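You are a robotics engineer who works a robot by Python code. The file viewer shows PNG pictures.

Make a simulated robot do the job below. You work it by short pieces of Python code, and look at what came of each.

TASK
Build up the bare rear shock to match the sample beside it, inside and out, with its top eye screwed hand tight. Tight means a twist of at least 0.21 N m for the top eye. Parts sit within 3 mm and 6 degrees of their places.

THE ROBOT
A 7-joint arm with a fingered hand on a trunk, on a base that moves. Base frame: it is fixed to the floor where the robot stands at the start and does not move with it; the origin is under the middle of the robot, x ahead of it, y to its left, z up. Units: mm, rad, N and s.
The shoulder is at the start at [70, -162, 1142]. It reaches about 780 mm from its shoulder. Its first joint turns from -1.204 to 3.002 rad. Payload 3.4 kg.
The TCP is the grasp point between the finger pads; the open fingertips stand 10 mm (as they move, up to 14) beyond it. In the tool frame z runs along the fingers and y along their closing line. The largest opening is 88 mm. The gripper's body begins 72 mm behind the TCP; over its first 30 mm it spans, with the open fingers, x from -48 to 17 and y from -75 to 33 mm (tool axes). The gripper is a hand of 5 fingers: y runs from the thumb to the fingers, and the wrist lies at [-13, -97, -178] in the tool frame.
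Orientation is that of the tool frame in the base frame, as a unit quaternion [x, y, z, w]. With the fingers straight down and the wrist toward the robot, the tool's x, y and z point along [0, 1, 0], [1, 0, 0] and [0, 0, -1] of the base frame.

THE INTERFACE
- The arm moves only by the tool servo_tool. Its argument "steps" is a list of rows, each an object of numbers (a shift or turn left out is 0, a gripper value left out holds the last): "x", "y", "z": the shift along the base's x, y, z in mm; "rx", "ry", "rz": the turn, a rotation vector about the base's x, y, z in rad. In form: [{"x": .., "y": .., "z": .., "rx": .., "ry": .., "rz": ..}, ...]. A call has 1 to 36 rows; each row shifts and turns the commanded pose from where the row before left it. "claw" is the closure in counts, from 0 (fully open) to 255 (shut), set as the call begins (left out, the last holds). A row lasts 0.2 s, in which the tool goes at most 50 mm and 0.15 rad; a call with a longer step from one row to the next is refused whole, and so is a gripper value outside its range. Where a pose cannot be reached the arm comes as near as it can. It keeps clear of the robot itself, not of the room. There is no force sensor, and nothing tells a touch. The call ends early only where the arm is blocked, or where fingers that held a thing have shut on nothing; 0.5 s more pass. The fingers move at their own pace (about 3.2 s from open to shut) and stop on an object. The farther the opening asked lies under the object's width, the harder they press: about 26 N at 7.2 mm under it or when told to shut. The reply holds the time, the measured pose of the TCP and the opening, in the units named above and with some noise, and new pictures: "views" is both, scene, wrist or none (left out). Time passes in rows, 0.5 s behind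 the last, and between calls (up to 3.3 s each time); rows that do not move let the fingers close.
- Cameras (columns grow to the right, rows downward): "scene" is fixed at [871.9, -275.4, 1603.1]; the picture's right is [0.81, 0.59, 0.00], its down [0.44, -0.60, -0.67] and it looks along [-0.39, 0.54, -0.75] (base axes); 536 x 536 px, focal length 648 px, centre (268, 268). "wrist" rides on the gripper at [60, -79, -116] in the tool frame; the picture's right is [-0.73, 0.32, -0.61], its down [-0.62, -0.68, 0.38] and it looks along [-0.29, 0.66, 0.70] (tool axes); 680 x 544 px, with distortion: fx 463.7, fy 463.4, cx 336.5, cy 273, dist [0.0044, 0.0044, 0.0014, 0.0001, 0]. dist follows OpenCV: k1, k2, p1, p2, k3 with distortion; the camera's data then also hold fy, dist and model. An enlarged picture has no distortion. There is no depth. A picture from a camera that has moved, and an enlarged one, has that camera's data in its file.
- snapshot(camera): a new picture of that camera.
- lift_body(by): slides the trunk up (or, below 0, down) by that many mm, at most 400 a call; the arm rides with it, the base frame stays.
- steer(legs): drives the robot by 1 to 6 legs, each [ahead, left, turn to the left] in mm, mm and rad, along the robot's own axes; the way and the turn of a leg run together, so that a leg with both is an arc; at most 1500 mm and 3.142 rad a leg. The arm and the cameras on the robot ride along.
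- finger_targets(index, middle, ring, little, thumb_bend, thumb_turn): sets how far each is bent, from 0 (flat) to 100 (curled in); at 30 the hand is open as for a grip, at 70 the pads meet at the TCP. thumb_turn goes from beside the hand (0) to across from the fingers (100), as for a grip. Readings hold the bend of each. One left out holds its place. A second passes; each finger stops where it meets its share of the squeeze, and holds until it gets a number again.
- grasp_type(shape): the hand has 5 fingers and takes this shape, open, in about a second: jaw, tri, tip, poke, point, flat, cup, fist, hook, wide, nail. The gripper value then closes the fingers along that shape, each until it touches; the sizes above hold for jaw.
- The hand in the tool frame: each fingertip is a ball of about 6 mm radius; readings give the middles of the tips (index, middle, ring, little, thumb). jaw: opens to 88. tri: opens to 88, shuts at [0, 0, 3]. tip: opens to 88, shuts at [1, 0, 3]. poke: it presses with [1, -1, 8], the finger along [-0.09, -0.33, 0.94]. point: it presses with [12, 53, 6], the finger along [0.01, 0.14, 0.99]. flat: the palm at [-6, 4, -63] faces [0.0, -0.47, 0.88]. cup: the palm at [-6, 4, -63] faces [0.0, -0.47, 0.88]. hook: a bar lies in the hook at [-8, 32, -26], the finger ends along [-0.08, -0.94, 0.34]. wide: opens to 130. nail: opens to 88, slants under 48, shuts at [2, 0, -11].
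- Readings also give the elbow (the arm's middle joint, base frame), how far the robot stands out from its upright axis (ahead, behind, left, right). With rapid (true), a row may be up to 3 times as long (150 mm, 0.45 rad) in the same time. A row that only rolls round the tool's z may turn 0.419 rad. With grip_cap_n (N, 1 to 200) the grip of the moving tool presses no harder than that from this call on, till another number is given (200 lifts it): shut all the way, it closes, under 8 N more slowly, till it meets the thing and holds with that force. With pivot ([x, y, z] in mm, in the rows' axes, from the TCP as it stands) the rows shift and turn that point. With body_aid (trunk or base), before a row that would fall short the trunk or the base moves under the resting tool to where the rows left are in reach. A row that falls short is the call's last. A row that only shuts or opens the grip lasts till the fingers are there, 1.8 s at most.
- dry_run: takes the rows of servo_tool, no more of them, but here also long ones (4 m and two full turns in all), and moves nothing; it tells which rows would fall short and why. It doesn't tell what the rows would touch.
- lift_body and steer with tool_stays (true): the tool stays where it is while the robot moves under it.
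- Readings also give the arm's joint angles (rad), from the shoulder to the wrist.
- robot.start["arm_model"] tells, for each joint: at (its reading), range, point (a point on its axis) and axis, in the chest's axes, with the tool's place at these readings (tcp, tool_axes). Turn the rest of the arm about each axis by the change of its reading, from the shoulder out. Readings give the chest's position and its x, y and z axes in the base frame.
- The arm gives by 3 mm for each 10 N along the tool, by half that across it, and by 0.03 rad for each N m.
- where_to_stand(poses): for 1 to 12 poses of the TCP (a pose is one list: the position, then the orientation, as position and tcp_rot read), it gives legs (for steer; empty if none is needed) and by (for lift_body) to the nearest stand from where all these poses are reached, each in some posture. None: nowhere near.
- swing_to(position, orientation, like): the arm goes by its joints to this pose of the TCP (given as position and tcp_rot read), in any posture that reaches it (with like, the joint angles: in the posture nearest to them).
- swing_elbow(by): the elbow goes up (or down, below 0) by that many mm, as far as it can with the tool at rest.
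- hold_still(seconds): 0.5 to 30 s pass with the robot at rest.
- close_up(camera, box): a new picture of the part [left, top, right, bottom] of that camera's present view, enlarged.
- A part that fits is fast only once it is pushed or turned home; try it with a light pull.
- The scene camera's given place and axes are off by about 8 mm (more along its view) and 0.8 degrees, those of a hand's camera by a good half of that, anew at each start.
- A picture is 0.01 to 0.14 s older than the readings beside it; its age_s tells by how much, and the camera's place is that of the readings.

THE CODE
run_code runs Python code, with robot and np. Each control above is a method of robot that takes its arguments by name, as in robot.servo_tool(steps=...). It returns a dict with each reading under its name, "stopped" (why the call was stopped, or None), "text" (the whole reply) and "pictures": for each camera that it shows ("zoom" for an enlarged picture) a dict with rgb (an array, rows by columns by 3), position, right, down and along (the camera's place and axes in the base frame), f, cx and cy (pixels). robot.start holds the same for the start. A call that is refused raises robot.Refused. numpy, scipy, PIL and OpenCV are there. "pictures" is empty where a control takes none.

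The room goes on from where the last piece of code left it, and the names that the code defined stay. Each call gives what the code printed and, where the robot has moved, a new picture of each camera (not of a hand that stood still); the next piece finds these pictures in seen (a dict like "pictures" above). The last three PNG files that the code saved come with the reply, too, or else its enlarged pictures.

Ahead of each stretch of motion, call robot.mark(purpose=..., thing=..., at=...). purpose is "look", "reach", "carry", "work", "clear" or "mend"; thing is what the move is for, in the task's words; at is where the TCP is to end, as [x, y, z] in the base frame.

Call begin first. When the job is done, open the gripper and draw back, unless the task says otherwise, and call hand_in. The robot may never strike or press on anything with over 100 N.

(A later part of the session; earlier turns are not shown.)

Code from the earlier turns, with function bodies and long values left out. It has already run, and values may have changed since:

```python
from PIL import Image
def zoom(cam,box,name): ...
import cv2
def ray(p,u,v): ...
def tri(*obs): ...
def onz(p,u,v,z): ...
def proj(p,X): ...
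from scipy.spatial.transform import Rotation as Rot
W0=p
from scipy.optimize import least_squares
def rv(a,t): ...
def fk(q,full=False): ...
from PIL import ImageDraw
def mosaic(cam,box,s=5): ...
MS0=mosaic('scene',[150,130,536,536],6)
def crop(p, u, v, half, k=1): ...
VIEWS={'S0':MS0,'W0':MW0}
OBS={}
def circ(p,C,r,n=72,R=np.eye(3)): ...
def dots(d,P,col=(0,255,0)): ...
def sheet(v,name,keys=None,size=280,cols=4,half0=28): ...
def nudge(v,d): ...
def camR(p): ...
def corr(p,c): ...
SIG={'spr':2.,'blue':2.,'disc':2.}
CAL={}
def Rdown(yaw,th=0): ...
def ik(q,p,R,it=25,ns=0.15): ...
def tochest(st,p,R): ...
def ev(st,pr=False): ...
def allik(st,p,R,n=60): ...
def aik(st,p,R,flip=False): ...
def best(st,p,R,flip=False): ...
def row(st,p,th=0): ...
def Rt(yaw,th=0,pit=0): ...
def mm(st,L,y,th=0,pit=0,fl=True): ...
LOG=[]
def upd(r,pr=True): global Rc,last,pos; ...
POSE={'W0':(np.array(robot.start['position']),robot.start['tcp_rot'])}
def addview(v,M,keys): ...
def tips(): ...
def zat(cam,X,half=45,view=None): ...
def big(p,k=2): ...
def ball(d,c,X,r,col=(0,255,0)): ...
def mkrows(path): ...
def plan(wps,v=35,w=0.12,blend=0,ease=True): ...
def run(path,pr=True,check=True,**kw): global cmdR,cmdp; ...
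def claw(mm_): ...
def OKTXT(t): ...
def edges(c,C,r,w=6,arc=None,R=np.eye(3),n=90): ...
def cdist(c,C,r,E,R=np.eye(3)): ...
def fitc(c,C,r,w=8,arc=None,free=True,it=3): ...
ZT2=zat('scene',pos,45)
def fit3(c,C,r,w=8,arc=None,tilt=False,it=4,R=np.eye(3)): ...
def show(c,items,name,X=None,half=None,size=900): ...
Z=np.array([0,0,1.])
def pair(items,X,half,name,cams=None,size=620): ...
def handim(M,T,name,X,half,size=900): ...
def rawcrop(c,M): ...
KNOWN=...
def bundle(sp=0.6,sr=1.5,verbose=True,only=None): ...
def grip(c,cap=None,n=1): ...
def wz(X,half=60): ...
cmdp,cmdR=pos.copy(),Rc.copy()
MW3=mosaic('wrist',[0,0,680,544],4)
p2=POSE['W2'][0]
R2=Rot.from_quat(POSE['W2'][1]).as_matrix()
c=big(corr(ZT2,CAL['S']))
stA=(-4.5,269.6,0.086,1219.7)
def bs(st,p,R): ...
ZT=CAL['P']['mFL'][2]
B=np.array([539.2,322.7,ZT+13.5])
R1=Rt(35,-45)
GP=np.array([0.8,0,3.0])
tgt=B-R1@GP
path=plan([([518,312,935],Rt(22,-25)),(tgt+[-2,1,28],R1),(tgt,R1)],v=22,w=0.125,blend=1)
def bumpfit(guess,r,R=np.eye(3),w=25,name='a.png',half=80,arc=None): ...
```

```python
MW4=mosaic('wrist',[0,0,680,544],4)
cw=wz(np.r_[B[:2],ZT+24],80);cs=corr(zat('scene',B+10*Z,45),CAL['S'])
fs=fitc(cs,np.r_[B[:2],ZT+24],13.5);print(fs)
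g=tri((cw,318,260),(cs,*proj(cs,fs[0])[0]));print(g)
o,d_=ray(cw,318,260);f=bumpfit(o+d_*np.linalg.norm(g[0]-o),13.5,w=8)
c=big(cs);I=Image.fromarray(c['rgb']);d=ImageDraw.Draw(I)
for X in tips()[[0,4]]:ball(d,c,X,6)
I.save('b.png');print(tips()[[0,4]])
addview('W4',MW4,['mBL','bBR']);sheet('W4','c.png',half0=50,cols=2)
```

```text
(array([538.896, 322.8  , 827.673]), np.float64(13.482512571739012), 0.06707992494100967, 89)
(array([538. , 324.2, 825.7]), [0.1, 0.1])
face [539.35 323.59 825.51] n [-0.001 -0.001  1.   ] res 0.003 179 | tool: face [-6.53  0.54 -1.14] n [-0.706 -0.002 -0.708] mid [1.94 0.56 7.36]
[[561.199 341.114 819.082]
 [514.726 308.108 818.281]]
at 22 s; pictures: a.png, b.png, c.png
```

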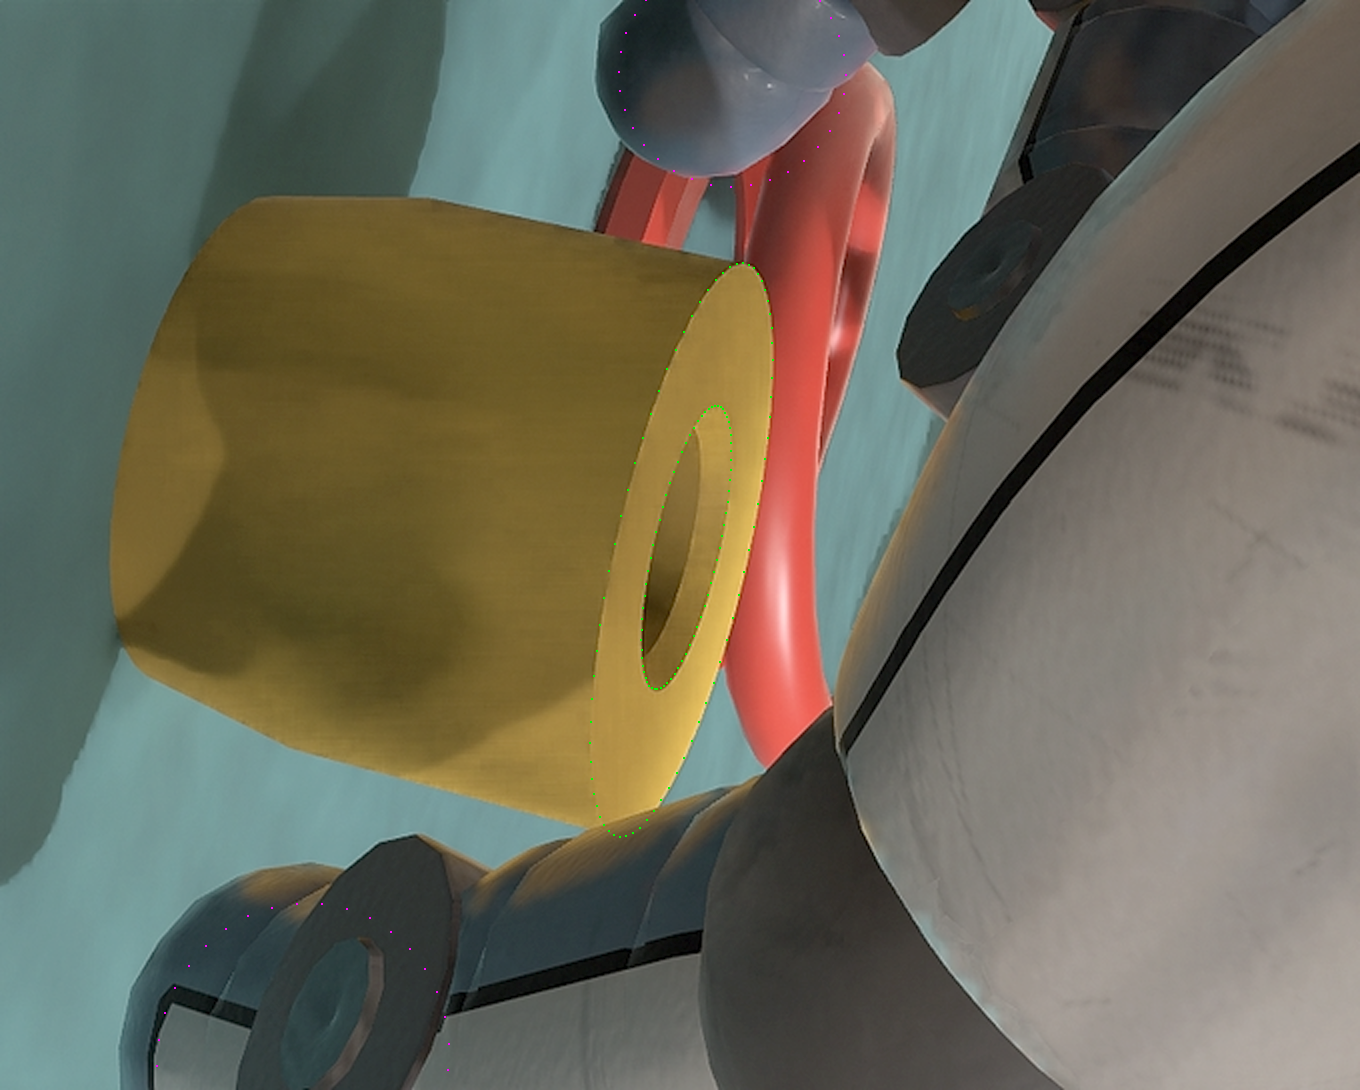

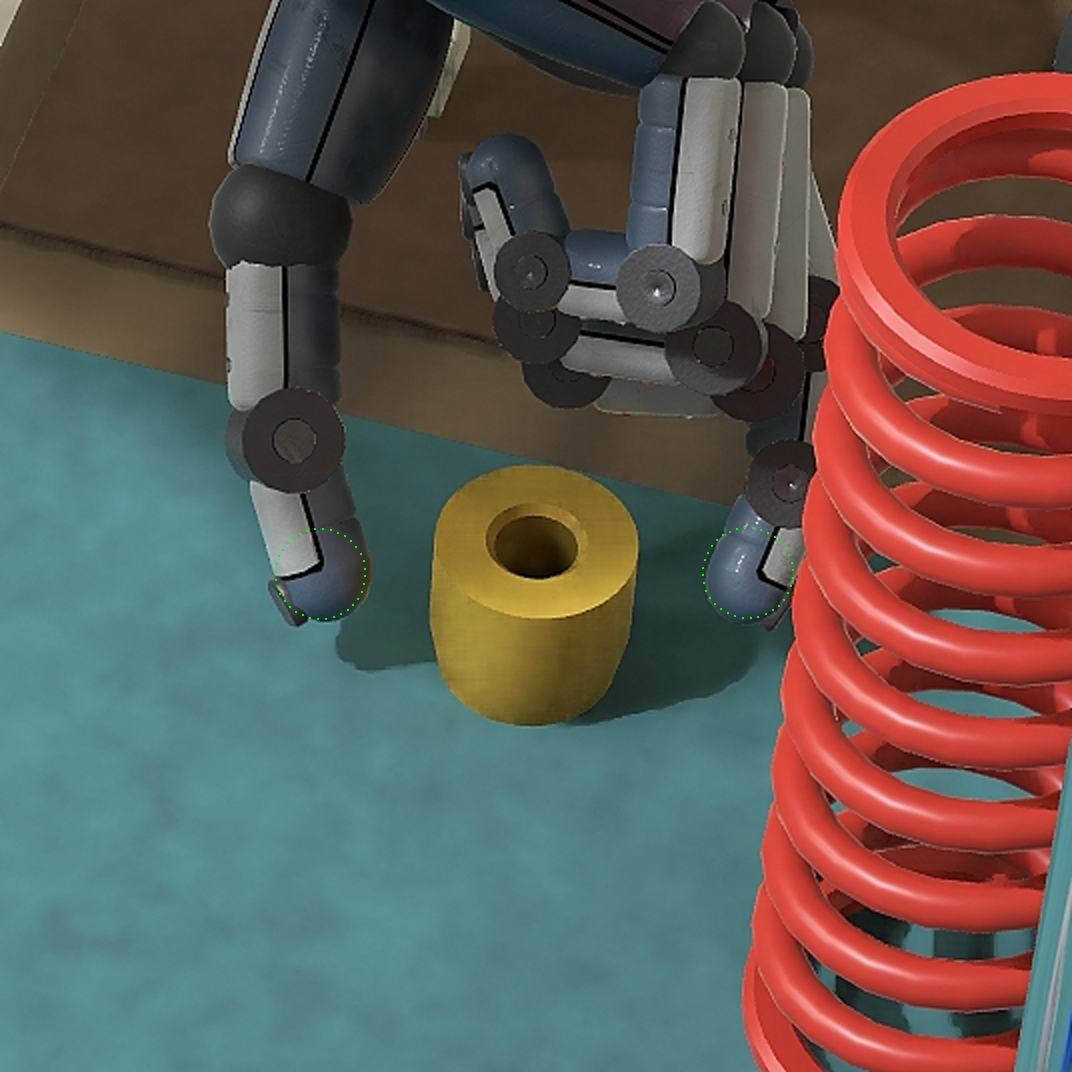

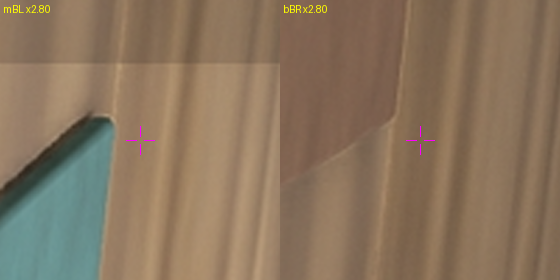

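```python
nudge('W4',dict(mBL=(-26,-21,2.8),bBR=(-24,-22,2.8)))
OBS['S0']['bump2']=proj(corr(MS0,CAL['S']),fs[0])[0]
OBS['W4']['bump2']=proj(corr(MW4,CAL['W']),f[0])[0]
c3=corr(MW3,CAL['W']);OBS['W3']['bump2']=proj(c3,fitc(c3,fs[0],13.5,w=14)[0])[0]
SIG['bump2']=0.5;CAL['P']['bump2']=fs[0]
cc=big(wz(o+d_*np.linalg.norm(g[0]-o),80));print(proj(cc,tips()[[0,4]]))
KNOWN.append(('W',rawcrop(cc,MW4),tips()[[0,4]],np.array([(706,66),(290,1035)]),1.2))
KNOWN.append(('S',rawcrop(big(cs),MS0),tips()[[0,4]],np.array([(750,578),(323,573)]),1.2))
bundle(only=['bump','bump2','rod','spr','cap','mFL'])
f=bumpfit(f[0],13.5,w=20,name=None)
print(tips()[[0,4]].mean(0))
```

```text
[[ 732.619   73.524]
 [ 304.267 1055.484]]
chi2 45.965970571358724 dof 93
S [ 4.751 -4.178  8.339 -8.029  4.751 -0.033] [1.673 1.223 1.572 1.168 1.675 1.389]
W [-0.451  3.185  1.691 -3.954 -9.881  0.179] [0.417 0.481 0.743 1.45  1.07  1.61 ]
W0 [-0.158  0.034  0.047  0.086 -0.358  1.136]
W1 [-0.538 -0.425 -1.163  0.68   0.846  0.137]
W2 [ 0.351  0.183  0.387 -0.922  0.468 -0.105]
W3 [-0.456  0.445  0.771 -0.406 -1.301 -0.876]
W4 [ 0.665  0.609 -0.265  0.46  -0.058 -0.244]
bump [527.9 299.4 826.6] [0.5 0.4 0.6] {'S0': 0.1, 'W0': 0.2, 'W1': 0.1, 'W2': 0.1}
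bump2 [538.8 322.7 826.7] [0.5 0.4 0.5] {'S0': 0.1, 'W3': 0.2, 'W4': 0.3}
cap [609.   74.4 824.8] [0.7 0.5 0.6] {'S0': 0.2, 'W0': 0.1, 'W1': 0.1, 'W3': 0.2}
mFL [438.1 327.1 802.3] [0.6 0.5 0.6] {'S0': 0.2, 'W0': 0.2}
rod [ 682.7  185.9 1048.5] [0.7 0.5 0.6] {'S0': 0.5, 'W0': 0.2, 'W3': 0.4}
spr [615.7 302.7 952.3] [0.6 0.5 0.6] {'S0': 0.4, 'W0': 1.4, 'W1': 2.3, 'W3': 2.4}
face [539.08 323.11 825.81] n [ 0.001 -0.001  1.   ] res 0.025 180 | tool: face [-6.91  0.04 -1.18] n [-0.706 -0.001 -0.708] mid [1.57 0.04 7.31]
[537.962 324.611 818.682]
at 22 s; pictures: 210_zoom.png, 212_zoom.png
```

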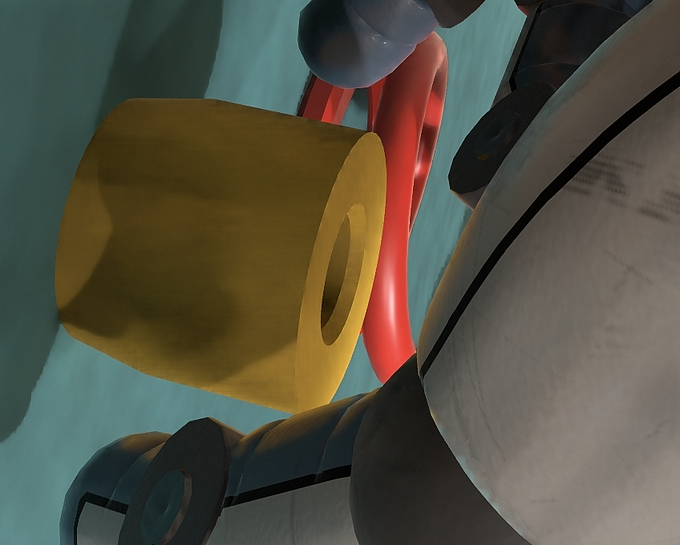

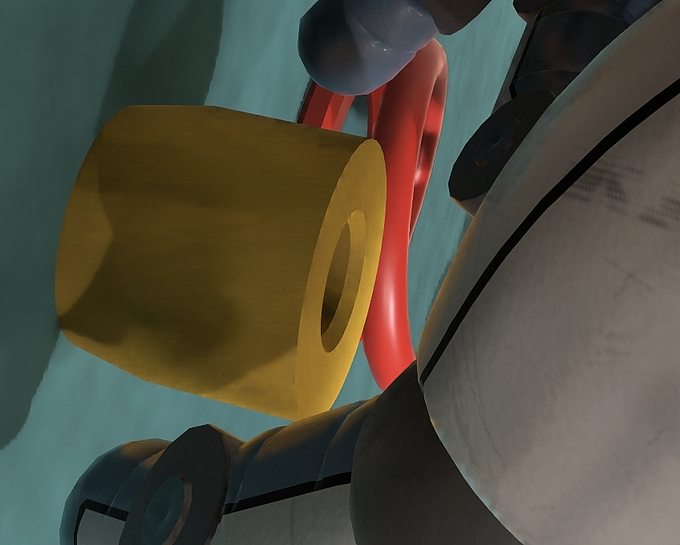

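```python
ZT=CAL['P']['mFL'][2]
run(plan([(cmdp+R1@[0.1,0,3.2],R1)]),claw=claw(34))
print(last['fingertips'])
f=bumpfit(f[0],13.5,w=20,name=None)
grip(claw(18),4,2)
f=bumpfit(f[0],13.5,w=20)
def sz(X,name='b.png',half=45,items=()):
    c=big(corr(zat('scene',X,half),CAL['S']));show(c,items,name);return c
cs=sz(pos)
```

```text
t 22.5 pos [539.  323.6 816.8] rot [0.424, 0.821, -0.176, 0.338] gap 35.3 stopped None 
  q [1.311, -0.002, -2.239, 1.358, 0.405, -1.311, 1.213] chest [-3.2, 271.8, 1219.2] base [-5.0, 274.6, 0.085]
  err [-0.6  1.4 -0.7] [0.07 0.21 0.32]
[[2.0, 21.2, 2.7], [-7.5, -2.6, -40.6], [-20.7, -6.1, -46.8], [-31.0, -7.1, -51.6], [-0.8, -22.4, 1.6]]
face [539.09 321.92 825.92] n [-0.003 -0.002  1.   ] res 0.004 161 | tool: face [-7.44 -0.92 -5.46] n [-0.705 -0.005 -0.709] mid [ 1.02 -0.85  3.05]
t 23.9 pos [539.  323.7 816.9] rot [0.424, 0.821, -0.176, 0.338] gap 24.9 stopped None 
  q [1.311, -0.002, -2.239, 1.36, 0.405, -1.311, 1.213] chest [-3.2, 271.8, 1219.2] base [-5.0, 274.6, 0.085]
  tips [[0.0, 16.9, 3.7], [-6.9, -2.4, -44.4], [-21.2, -5.4, -50.3], [-30.7, -6.8, -54.6], [-0.1, -17.6, 2.5]] [59.0, 97.0, 98.0, 99.0, 58.0, 100.0]
face [539.47 322.95 826.18] n [-0.012  0.01   1.   ] res 0.006 139 | tool: face [-7.16 -0.07 -5.96] n [-0.694 -0.006 -0.72 ] mid [1.16 0.   2.68]
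at 24 s; pictures: scene, wrist, a.png, b.png
```

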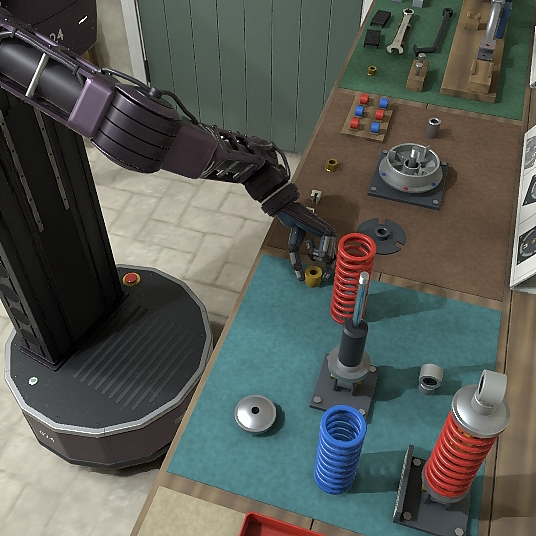

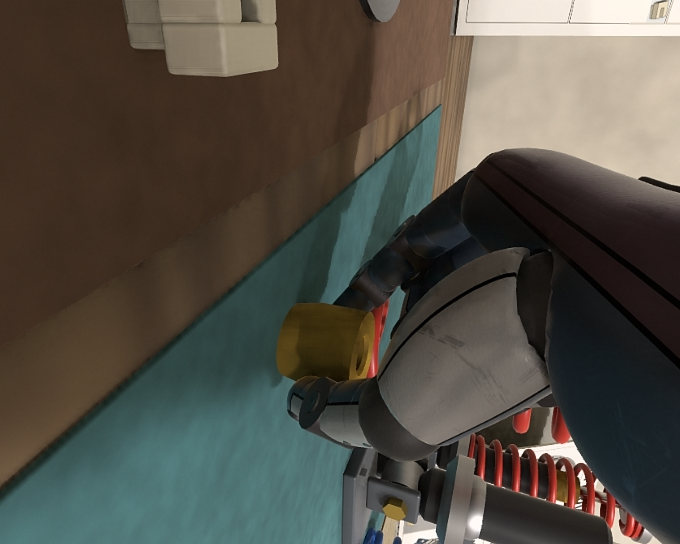

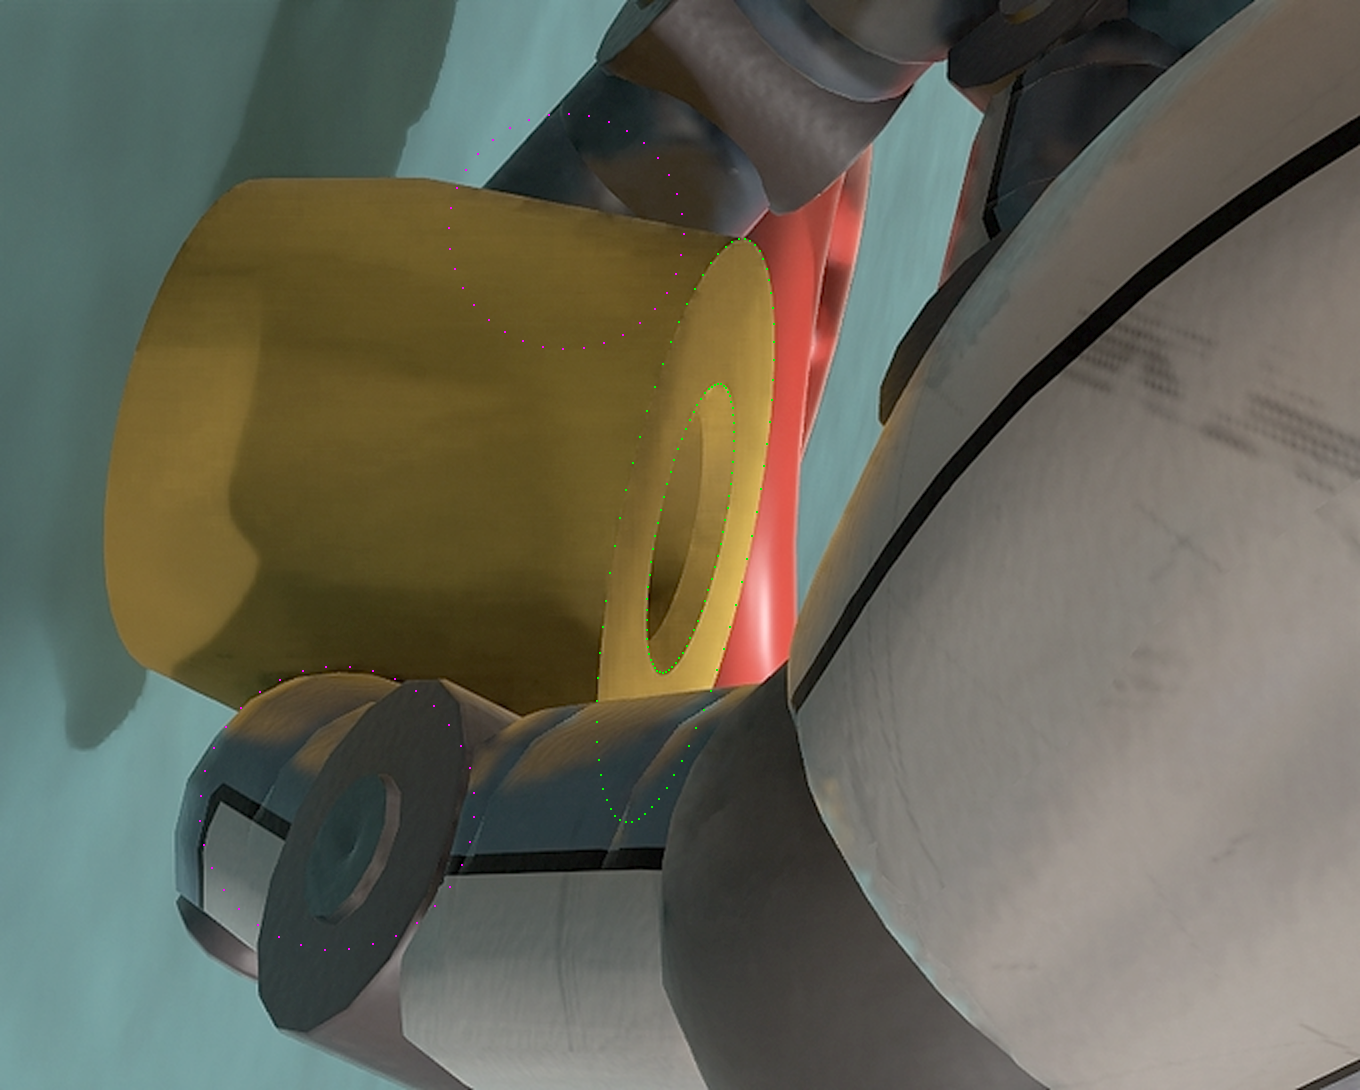

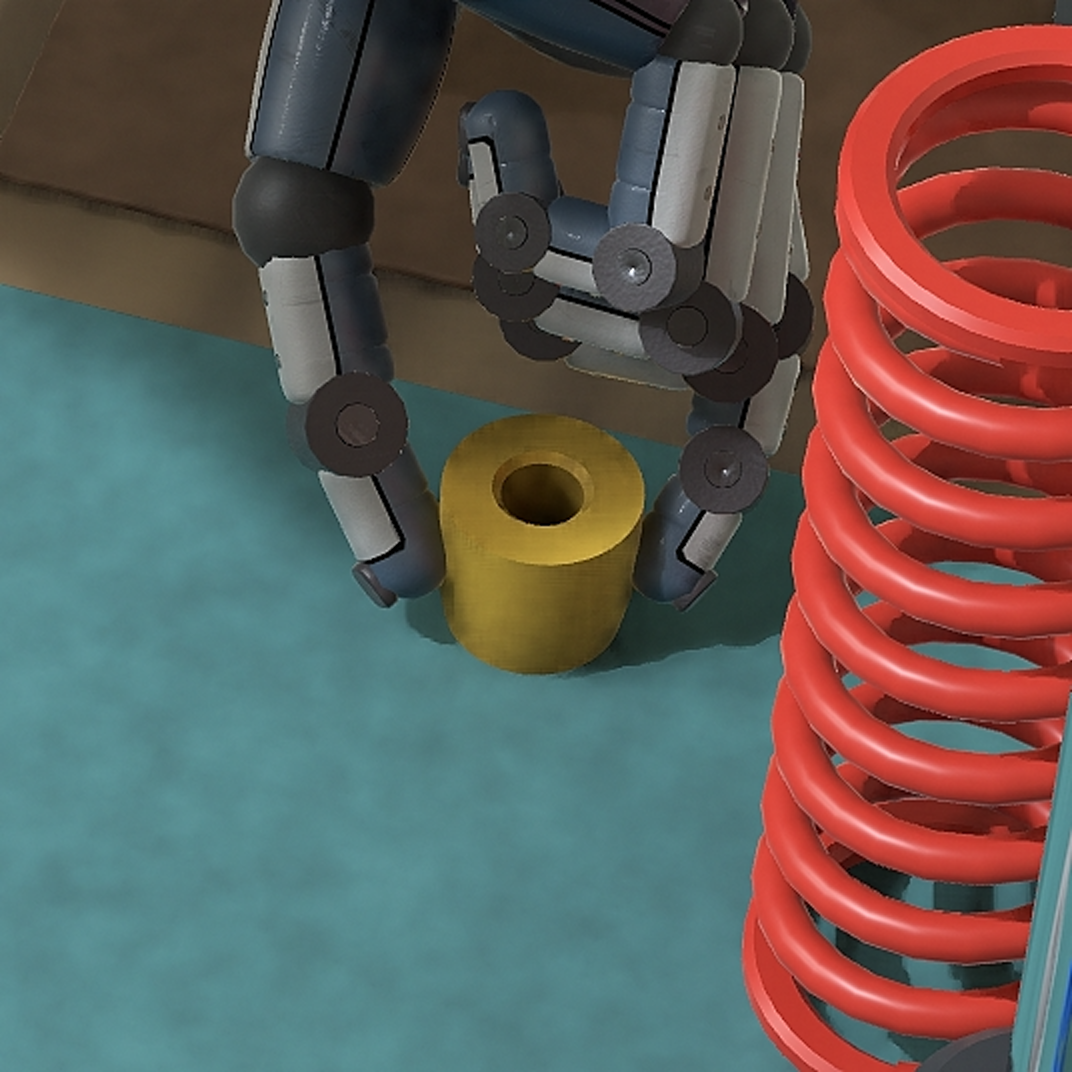

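```python
inh=lambda f:(Rc.T@(f[0]-pos),Rc.T@f[1])
h=inh(f)
run(plan([(cmdp+[0,0,8],R1)],v=8,ease=False));print(last['fingertips'])
f=bumpfit(pos+Rc@h[0],13.5,R=Rc@h[1],w=20);cs=sz(pos)
```

```text
t 24.5 pos [538.4 322.4 825.5] rot [0.425, 0.821, -0.175, 0.339] gap 24.8 stopped None 
  q [1.328, 0.009, -2.231, 1.393, 0.412, -1.328, 1.208] chest [-3.3, 271.7, 1219.2] base [-5.0, 274.6, 0.085]
  err [-1.2  0.2 -0. ] [0.15 0.05 0.28]
[[0.0, 16.9, 3.7], [-6.8, -3.3, -46.1], [-21.6, -4.6, -51.9], [-30.6, -6.3, -56.5], [-0.1, -17.6, 2.5]]
face [537.06 323.96 835.05] n [-0.011  0.011  1.   ] res 0.025 139 | tool: face [-5.29 -0.19 -8.22] n [-0.694 -0.002 -0.72 ] mid [ 3.05 -0.16  0.42]
at 25 s; pictures: scene, wrist, a.png, b.png
```

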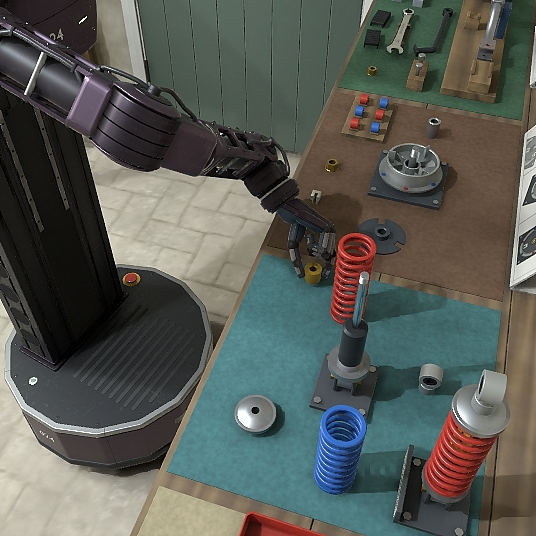

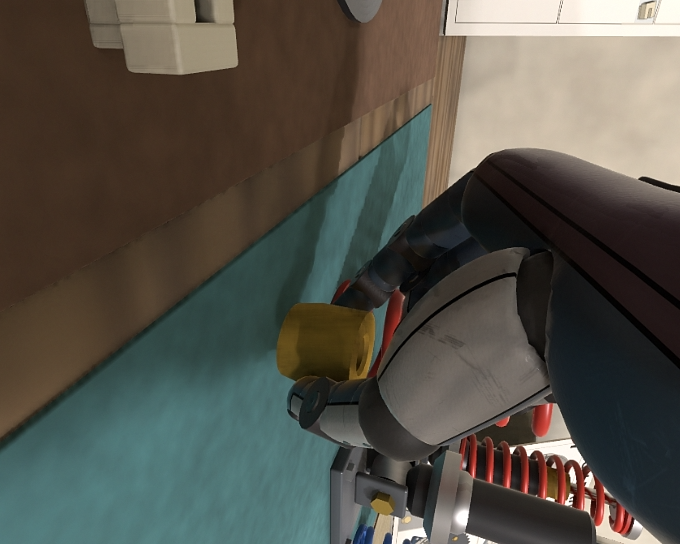

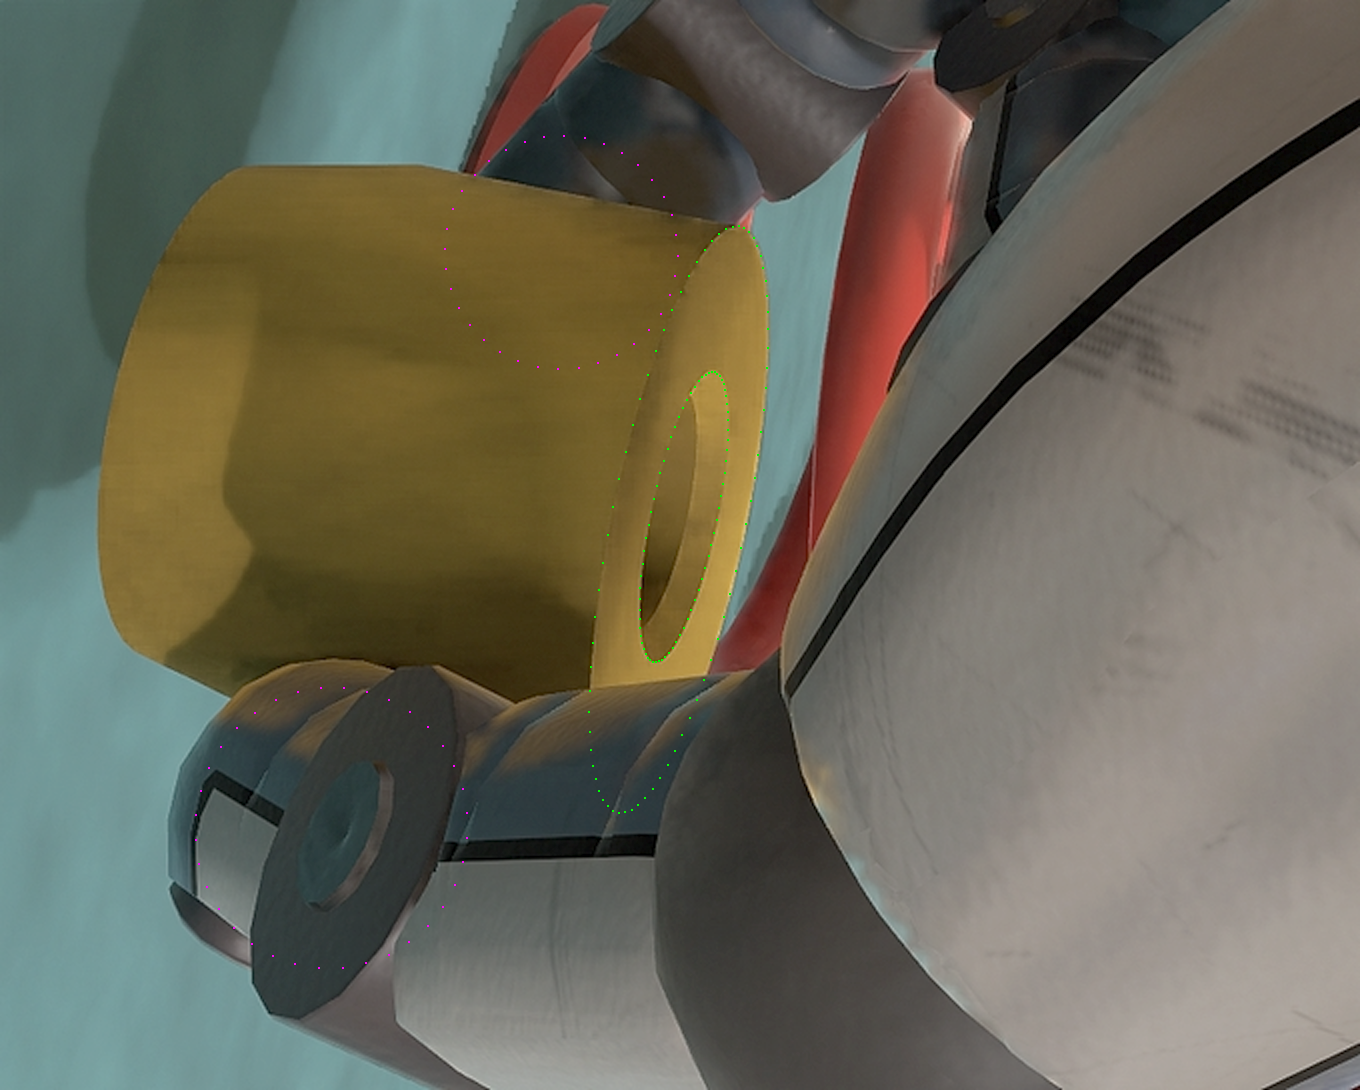

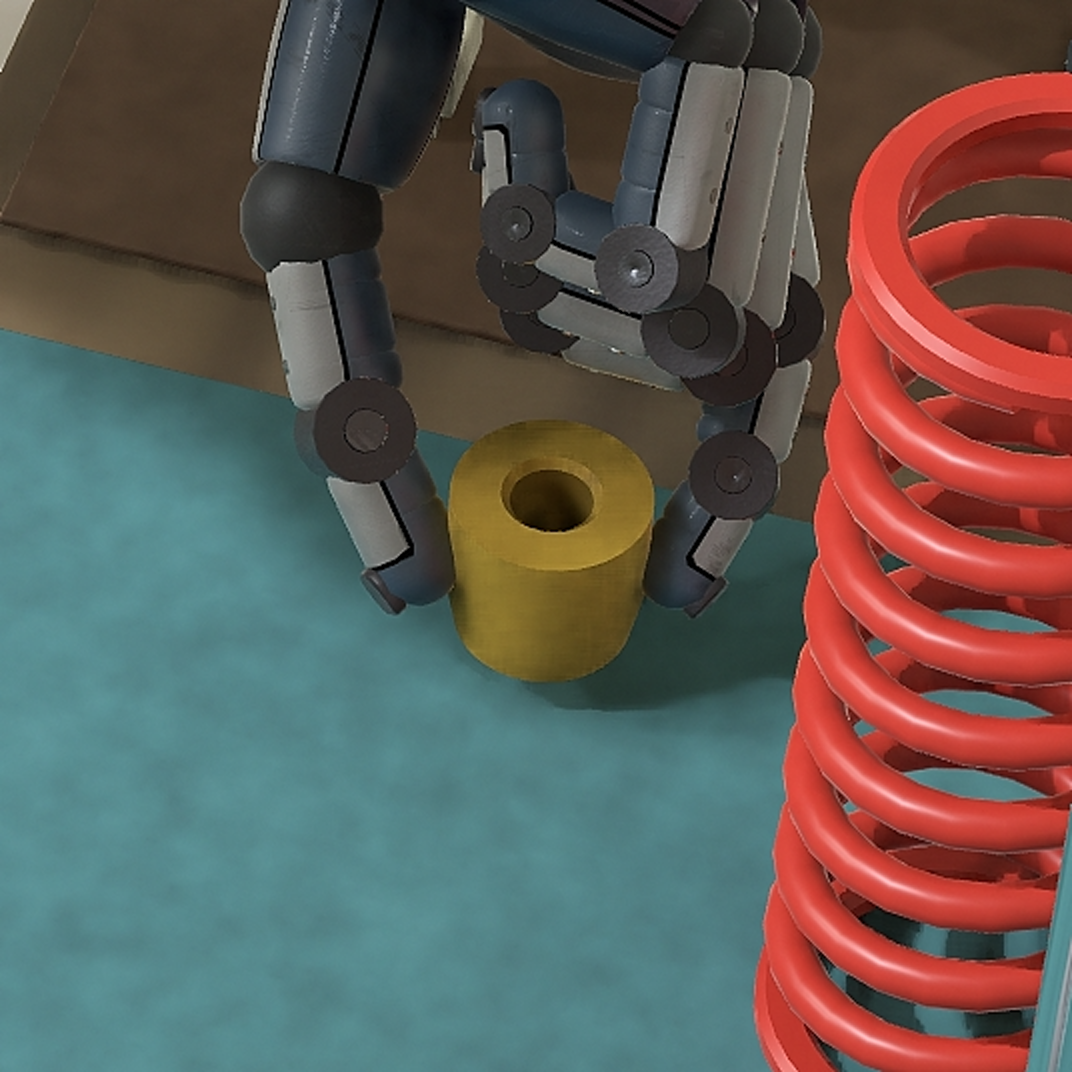

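```python
def fkw(g):
    t,R=fk(np.array(g['joint angles']));A=np.array(g['chest axes']).T
    return A@t+g['chest position'],A@R
for g in [robot.start]+LOG:
    t,R=fkw(g);Rr=Rot.from_quat(g['tcp_rot']).as_matrix()
    print(g['clock'],t.round(1),(np.array(g['position'])-t).round(1),(Rot.from_matrix(Rr@R.T).as_rotvec()*1000).round(1))
Rs=[]
for v in POSE:
    Rr=Rot.from_quat(POSE[v][1]).as_matrix();Rs.append(Rr.T@camR(VIEWS[v]))
    print(v,(Rr.T@(VIEWS[v]['position']-POSE[v][0])).round(2),(Rot.from_matrix(Rs[-1]@Rs[0].T).as_rotvec()*1000).round(1))
RCT=Rot.from_matrix(Rs).mean().as_matrix();PCT=np.array([60,-79,-116.]);print(RCT.T)
```

```text
0.0 [ 291.2  163.3 1248.9] [ 0.7 -1.3  0.1] [1.  2.1 0.6]
2.3 [ 270.9  460.4 1248.1] [-0.8 -1.   2.3] [-0.  -1.3 -1.8]
3.8 [ 272.3  460.3 1326.2] [-1.5 -0.5  0. ] [-2.1  0.5 -1.4]
8.0 [ 480.8  304.3 1100.3] [-0.1  1.1 -0.3] [2.3 0.9 0.2]
8.9 [ 480.8  303.4 1099. ] [0.2 1.7 0.6] [ 3.1 -1.8  2.4]
11.9 [526.6 296.4 870.8] [0.8 0.2 0.6] [ 3.3 -0.7 -0.4]
13.5 [527.8 299.1 820.8] [0.7 0.7 0.5] [1.9 0.9 0.5]
15.4 [527.3 299.4 820.9] [1.1 0.7 0.8] [ 0.1 -0.9 -0.6]
17.2 [ 542.9  284.1 1004. ] [ 0.8 -0.2 -0.2] [ 2.9  0.  -0.4]
18.1 [ 543.2  284.8 1003.1] [ 0.9 -0.5  0.2] [ 4.  -0.5 -1. ]
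21.8 [538.7 326.4 819.6] [-2.  -0.   0.5] [-0.4 -0.4  1.1]
22.5 [540.7 324.4 817.3] [-1.7 -0.8 -0.5] [-1.7  3.9  3.5]
23.9 [540.  324.7 817.1] [-1.  -1.  -0.2] [-2.   2.6  1.9]
24.5 [538.8 323.4 824.3] [-0.4 -1.   1.2] [ 1.4 -1.1  1.4]
W0 [  61.49  -79.09 -116.8 ] [0. 0. 0.]
W1 [  57.98  -77.87 -115.73] [ 1.4 -0.8 -1.8]
W2 [  60.08  -79.25 -116.23] [-0.2 -0.3 -1.6]
W3 [  60.57  -79.15 -117.22] [-0.7 -0.8  0.3]
W4 [  58.85  -77.07 -115.72] [3.6 2.3 1.1]
[[-0.726  0.323 -0.608]
 [-0.623 -0.682  0.383]
 [-0.291  0.657  0.696]]
at 25 s; pictures: none, as the robot has not moved
```

```python
def toolcam(p,P_,R_):
    q=dict(p);q['position']=P_+R_@PCT;q['right'],q['down'],q['along']=(R_@RCT).T;return q
def fuse(g,M):
    t,R=fkw(g);Rr=Rot.from_quat(g['tcp_rot']).as_matrix();Rm=camR(M)@RCT.T
    Rf=Rot.from_matrix([R,Rr,Rm]).mean().as_matrix()
    return (t+np.array(g['position'])+M['position']-Rf@PCT)/3,Rf
RAW={v:VIEWS[v] for v in VIEWS}
GL={'W0':robot.start,'W1':LOG[2],'W2':LOG[4],'W3':LOG[7],'W4':LOG[9]}
for v,g in GL.items():
    assert np.allclose(g['position'],POSE[v][0]);VIEWS[v]=toolcam(RAW[v],*fuse(g,RAW[v]))
for i,v in((0,'W1'),(1,'W2'),(3,'W4')):
    k=KNOWN[i];KNOWN[i]=(k[0],toolcam(k[1],POSE[v][0],Rot.from_quat(POSE[v][1]).as_matrix()))+k[2:]
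bundle(sp=0.45,sr=1.0,only=['bump','bump2','rod','spr','cap','mFL'])
def wz(X,half=60): return corr(toolcam(zat('wrist',X,half,view=toolcam(W0,pos,Rc)),pos,Rc),CAL['W'])
f=bumpfit(pos+Rc@h[0],13.5,R=Rc@h[1],w=30);h=inh(f)
cZ=big(corr(ZT2,CAL['S']))
def trit(*obs):
    A=np.zeros((3,3));b=np.zeros(3)
    for c,uv,p_,R_ in obs:
        o,d=ray(c,*uv);o=R_.T@(o-p_);d=R_.T@d;M=np.eye(3)-np.outer(d,d);A+=M;b+=M@o
    return np.linalg.solve(A,b)
for n,a,b in(('littlePIP',(345,748),(645,272)),('ringPIP',(495,722),(692,330))):
    X=trit((cZ,a,p2,R2),(cs,b,pos,Rc));print(n,X.round(1),'height over TCP at +45',(Rt(30,45)@X)[2].round(1))
```

```text
chi2 41.283392032069266 dof 93
S [ 4.873 -3.945  8.009 -7.984  4.412 -0.91 ] [1.467 1.199 1.286 1.149 1.472 1.15 ]
W [  0.281   3.189   1.608  -3.679 -11.408  -0.058] [0.367 0.434 0.67  1.162 0.821 1.324]
W0 [-0.085 -0.21  -0.223  0.415 -0.277  0.946]
W1 [-0.118  0.047 -0.297  0.044  0.143 -0.729]
W2 [-0.107 -0.061  0.157 -0.21   0.342 -0.145]
W3 [-0.369  0.032  0.304 -0.217 -0.509 -0.142]
W4 [ 0.221  0.684 -0.12  -0.048  0.056  0.051]
bump [527.7 299.3 826.3] [0.5 0.4 0.5] {'S0': 0.1, 'W0': 0.2, 'W1': 0.2, 'W2': 0.1}
bump2 [538.6 322.7 826.4] [0.5 0.4 0.5] {'S0': 0.1, 'W3': 0.3, 'W4': 0.3}
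cap [609.   74.3 824.4] [0.6 0.4 0.5] {'S0': 0.2, 'W0': 0.1, 'W1': 0.1, 'W3': 0.1}
mFL [437.8 327.  801.9] [0.5 0.5 0.5] {'S0': 0.1, 'W0': 0.1}
rod [ 682.7  185.8 1048.3] [0.6 0.4 0.5] {'S0': 0.4, 'W0': 0.1, 'W3': 0.4}
spr [615.6 302.7 952.1] [0.6 0.4 0.6] {'S0': 0.5, 'W0': 1.6, 'W1': 2.4, 'W3': 2.3}
face [527.55 325.65 836.88] n [0.003 0.009 1.   ] res 0.128 163 | tool: face [ -1.7   -6.97 -14.37] n [-0.701  0.009 -0.713] mid [ 6.71 -7.07 -5.81]
littlePIP [-40.   12.  -36.9] height over TCP at +45 -2.2
ringPIP [-25.1  20.2 -28.6] height over TCP at +45 2.5
at 25 s; pictures: a.png
```

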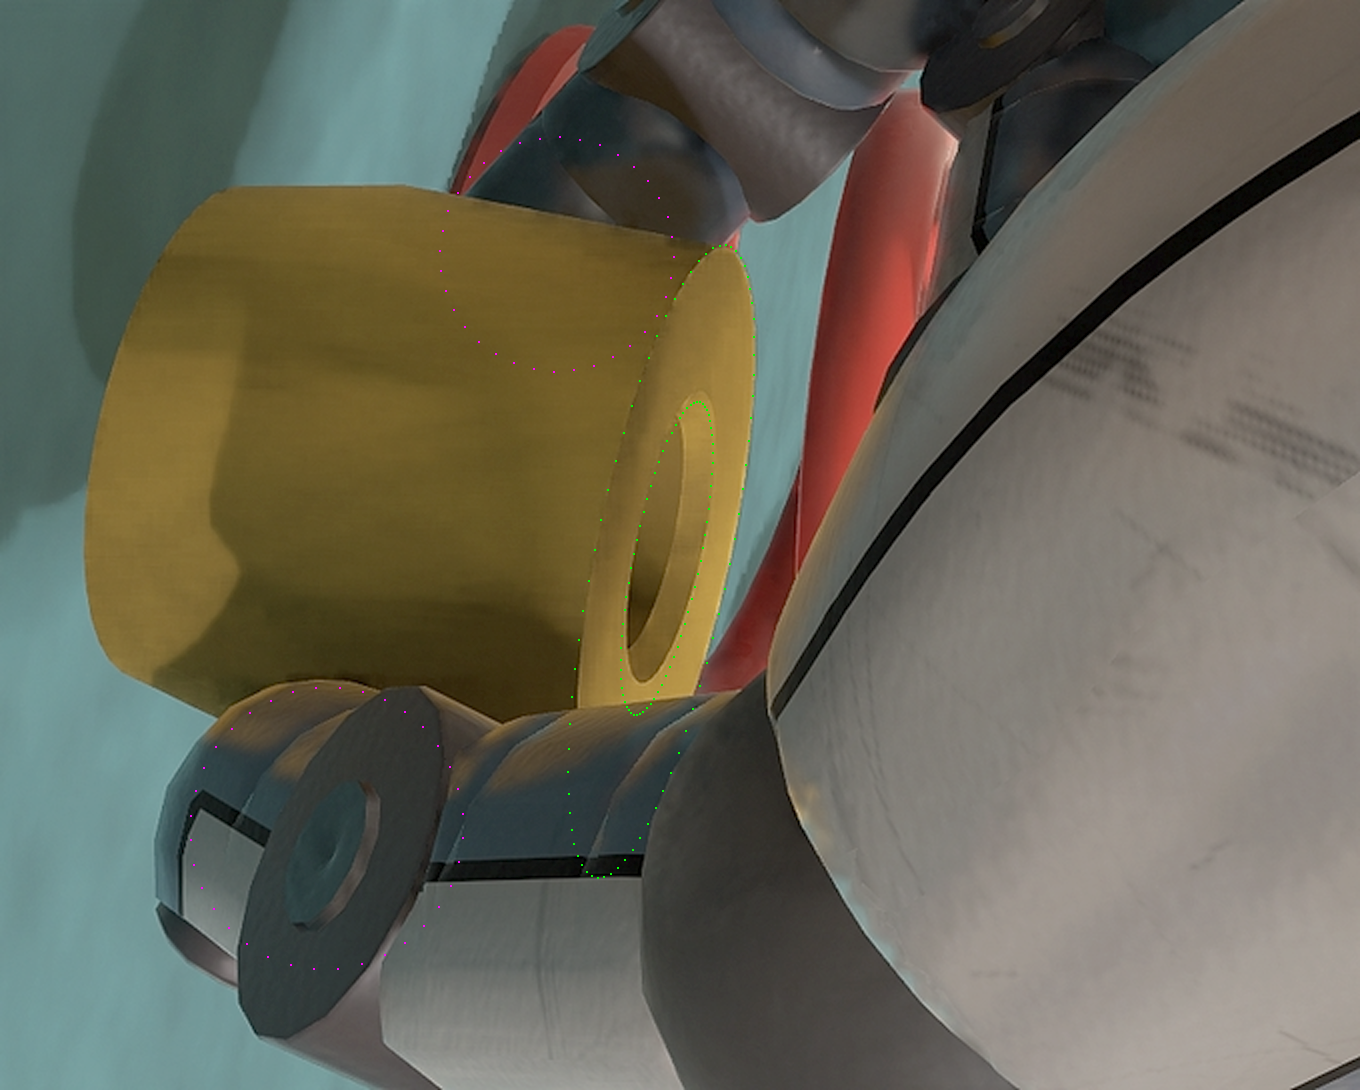

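```python
def fitrig(c,C,R,rings,ws=(10,6,4,3),tilt=True,search=2.5,fixz=False):
    C=np.array(C,float);R=R.copy();img=cv2.GaussianBlur(c['rgb'].astype(np.float32),(0,0),1.5)
    gx=cv2.Sobel(img,-1,1,0)/8;gy=cv2.Sobel(img,-1,0,1)/8
    def score(C):
        s=0
        for dz,r,arc in rings:
            Cc=C+dz*R[:,2];P=circ(c,Cc,r,72,R);T=np.roll(P,-1,0)-np.roll(P,1,0);T/=np.linalg.norm(T,axis=1)[:,None]
            ok=(P[:,0]>1)&(P[:,1]>1)&(P[:,0]<img.shape[1]-1)&(P[:,1]<img.shape[0]-1)
            if arc is not None:
                a=np.degrees(np.arctan2(*(P-proj(c,Cc)[0]).T[::-1]));ok&=((a-arc[0])%360)<((arc[1]-arc[0])%360)
            i,j=P[ok,1].astype(int),P[ok,0].astype(int)
            s+=np.minimum(np.linalg.norm(gx[i,j]*T[ok,1:2]-gy[i,j]*T[ok,0:1],axis=1),6).sum()
        return s
    if search:
        dv=C-c['position'];dv/=np.linalg.norm(dv);g=np.linspace(-search,search,21)
        cand=[C+np.array([a,b,0]) for a in g for b in g] if fixz else [C+a*c['right']+b*c['down']+e*dv for a in g for b in g for e in(-search,0,search)]
        C=max(cand,key=score)
    for k,w in enumerate(ws):
        E=[edges(c,C+dz*R[:,2],r,w,arc,R,n=180) for dz,r,arc in rings]
        fR=lambda x:(Rot.from_rotvec((x[3]*R[:,0]+x[4]*R[:,1])/50).as_matrix()@R if tilt else R)
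        z0=C[2]
        s=least_squares(lambda x:np.concatenate([cdist(c,x[:3]+dz*fR(x)[:,2],r,e,fR(x)) for (dz,r,_),e in zip(rings,E)]+[1e-3*x[3:],[(x[2]-z0)*(30 if fixz else 0)]]),np.r_[C,0,0],loss='cauchy',f_scale=0.1 if k==0 else 0.05)
        C=s.x[:3];R=fR(s.x)
    return C,R,float(np.median(np.abs(s.fun))),[len(e) for e in E]
def partfit(guess,R,rings,name='a.png',half=80,mid=-12,**kw):
    c=wz(guess,half);f=fitrig(c,guess,R,rings,**kw);c=big(c)
    c['rgb']=(255*(c['rgb']/255.)**0.75).astype(np.uint8)
    I=show(c,[(f[0]+dz*f[1][:,2],r,f[1]) for dz,r,_ in rings],None);d=ImageDraw.Draw(I)
    for X in tips()[[0,4] if last['shape']=='tip' else [0,1,4]]:ball(d,c,X,6,(255,0,255))
    if name:I.resize((952,763),Image.LANCZOS).save(name)
    print('face',f[0].round(2),'n',f[1][:,2],'res',round(f[2],3),f[3],'| tool: face',(Rc.T@(f[0]-pos)).round(2),'n',(Rc.T@f[1][:,2]),'mid',(Rc.T@(f[0]+mid*f[1][:,2]-pos)).round(2))
    return f
def Rn(n):
    n=np.array(n,float)/np.linalg.norm(n);a=np.cross([0.3,0.9,0.1] if abs(n[2])>0.7 else [0,0,1],n);a/=np.linalg.norm(a);return np.c_[a,np.cross(n,a),n]
WIDE=[(0,13.5,None),(0,6.7,None)];NARROW=[(0,12,None),(0,6.7,None)]
f=partfit(pos+Rc@[-7.2,0,-6],Rn(Rc@[-0.694,-0.004,-0.72]),WIDE);h=inh(f)
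assert f[2]<0.05 and np.linalg.norm(h[0]-[-7.2,0,-6])<2.5
ZT=CAL['P']['mFL'][2]
mid=h[0]-12*h[1][:,2];R2b=Rt(30,46)
L=np.array([550,222,ZT+13.5+0.6]);tgt=L-R2b@mid;print(tgt,R2b@h[1][:,2])
robot.mark(purpose='mend',thing='yellow bumper',at=list(map(float,tgt)))
run(plan([([533,290,832],Rt(34,-18)),([540,240,832],Rt(31,28)),(tgt+[0,0,6],R2b)],v=20,w=0.125,blend=1)+[(tgt+[0,0,2],R2b),(tgt,R2b)]))
f=partfit(pos+Rc@h[0],Rc@h[1],WIDE);print(last['fingertips'])
```

```text
Traceback (most recent call last):
  File "code39", line 43
    run(plan([([533,290,832],Rt(34,-18)),([540,240,832],Rt(31,28)),(tgt+[0,0,6],R2b)],v=20,w=0.125,blend=1)+[(tgt+[0,0,2],R2b),(tgt,R2b)]))
                                                                                                                                          ^
SyntaxError: unmatched ')'
at 25 s; pictures: none, as the robot has not moved
```

```python
def fitrig(c,C,R,rings,ws=(10,6,4,3),tilt=True,search=2.5,fixz=False):
    C=np.array(C,float);R=R.copy();img=cv2.GaussianBlur(c['rgb'].astype(np.float32),(0,0),1.5)
    gx=cv2.Sobel(img,-1,1,0)/8;gy=cv2.Sobel(img,-1,0,1)/8
    def score(C):
        s=0
        for dz,r,arc in rings:
            Cc=C+dz*R[:,2];P=circ(c,Cc,r,72,R);T=np.roll(P,-1,0)-np.roll(P,1,0);T/=np.linalg.norm(T,axis=1)[:,None]
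            ok=(P[:,0]>1)&(P[:,1]>1)&(P[:,0]<img.shape[1]-1)&(P[:,1]<img.shape[0]-1)
            if arc is not None:
                a=np.degrees(np.arctan2(*(P-proj(c,Cc)[0]).T[::-1]));ok&=((a-arc[0])%360)<((arc[1]-arc[0])%360)
            i,j=P[ok,1].astype(int),P[ok,0].astype(int)
            s+=np.minimum(np.linalg.norm(gx[i,j]*T[ok,1:2]-gy[i,j]*T[ok,0:1],axis=1),6).sum()
        return s
    if search:
        dv=C-c['position'];dv/=np.linalg.norm(dv);g=np.linspace(-search,search,21)
        cand=[C+np.array([a,b,0]) for a in g for b in g] if fixz else [C+a*c['right']+b*c['down']+e*dv for a in g for b in g for e in(-search,0,search)]
        C=max(cand,key=score)
    for k,w in enumerate(ws):
        E=[edges(c,C+dz*R[:,2],r,w,arc,R,n=180) for dz,r,arc in rings]
        fR=lambda x:(Rot.from_rotvec((x[3]*R[:,0]+x[4]*R[:,1])/50).as_matrix()@R if tilt else R)
        z0=C[2]
        s=least_squares(lambda x:np.concatenate([cdist(c,x[:3]+dz*fR(x)[:,2],r,e,fR(x)) for (dz,r,_),e in zip(rings,E)]+[1e-3*x[3:],[(x[2]-z0)*(30 if fixz else 0)]]),np.r_[C,0,0],loss='cauchy',f_scale=0.1 if k==0 else 0.05)
        C=s.x[:3];R=fR(s.x)
    return C,R,float(np.median(np.abs(s.fun))),[len(e) for e in E]
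def partfit(guess,R,rings,name='a.png',half=80,mid=-12,**kw):
    c=wz(guess,half);f=fitrig(c,guess,R,rings,**kw);c=big(c)
    c['rgb']=(255*(c['rgb']/255.)**0.75).astype(np.uint8)
    I=show(c,[(f[0]+dz*f[1][:,2],r,f[1]) for dz,r,_ in rings],None);d=ImageDraw.Draw(I)
    for X in tips()[[0,4] if last['shape']=='tip' else [0,1,4]]:ball(d,c,X,6,(255,0,255))
    if name:I.resize((952,763),Image.LANCZOS).save(name)
    print('face',f[0].round(2),'n',f[1][:,2],'res',round(f[2],3),f[3],'| tool: face',(Rc.T@(f[0]-pos)).round(2),'n',(Rc.T@f[1][:,2]),'mid',(Rc.T@(f[0]+mid*f[1][:,2]-pos)).round(2))
    return f
def Rn(n):
    n=np.array(n,float)/np.linalg.norm(n);a=np.cross([0.3,0.9,0.1] if abs(n[2])>0.7 else [0,0,1],n);a/=np.linalg.norm(a);return np.c_[a,np.cross(n,a),n]
WIDE=[(0,13.5,None),(0,6.7,None)];NARROW=[(0,12,None),(0,6.7,None)]
f=partfit(pos+Rc@[-7.2,0,-6],Rn(Rc@[-0.694,-0.004,-0.72]),WIDE);h=inh(f)
assert f[2]<0.05 and np.linalg.norm(h[0]-[-7.2,0,-6])<2.5
ZT=CAL['P']['mFL'][2]
mid=h[0]-12*h[1][:,2];R2b=Rt(30,46)
L=np.array([550,222,ZT+13.5+0.6]);tgt=L-R2b@mid;print(tgt,R2b@h[1][:,2])
robot.mark(purpose='mend',thing='yellow bumper',at=list(map(float,tgt)))
path=plan([([533,290,832],Rt(34,-18)),([540,240,832],Rt(31,28)),(tgt+[0,0,6],R2b)],v=20,w=0.125,blend=1)
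run(path+[(tgt+[0,0,2],R2b),(tgt,R2b)])
f=partfit(pos+Rc@h[0],Rc@h[1],WIDE);print(last['fingertips'])
```

```text
face [537.24 322.86 834.66] n [-0.011  0.012  1.   ] res 0.044 [135, 173] | tool: face [-5.72 -0.67 -7.23] n [-0.694 -0.001 -0.72 ] mid [ 2.61 -0.66  1.41]
[551.983 219.884 815.147] [ 0.499 -0.867  0.001]
t 28.5 pos [551.9 220.2 815.2] rot [0.46, 0.798, 0.195, -0.337] gap 24.8 stopped None 
  q [1.283, 0.456, -2.409, 0.833, 0.56, 0.754, 1.936] chest [-3.9, 271.2, 1220.5] base [-5.0, 274.6, 0.085]
  err [-0.1  0.3  0.1] [-0.11 -0.14  0.05]
face [555.98 211.71 816.5 ] n [ 0.503 -0.864  0.007] res 0.06 [142, 138] | tool: face [-5.61 -0.71 -7.64] n [-0.692  0.003 -0.722] mid [ 2.69 -0.75  1.02]
[[0.0, 16.9, 3.7], [-6.8, -3.3, -46.1], [-21.6, -4.6, -51.9], [-30.6, -6.3, -56.5], [-0.1, -17.6, 2.5]]
at 28 s; pictures: scene, wrist, a.png
```

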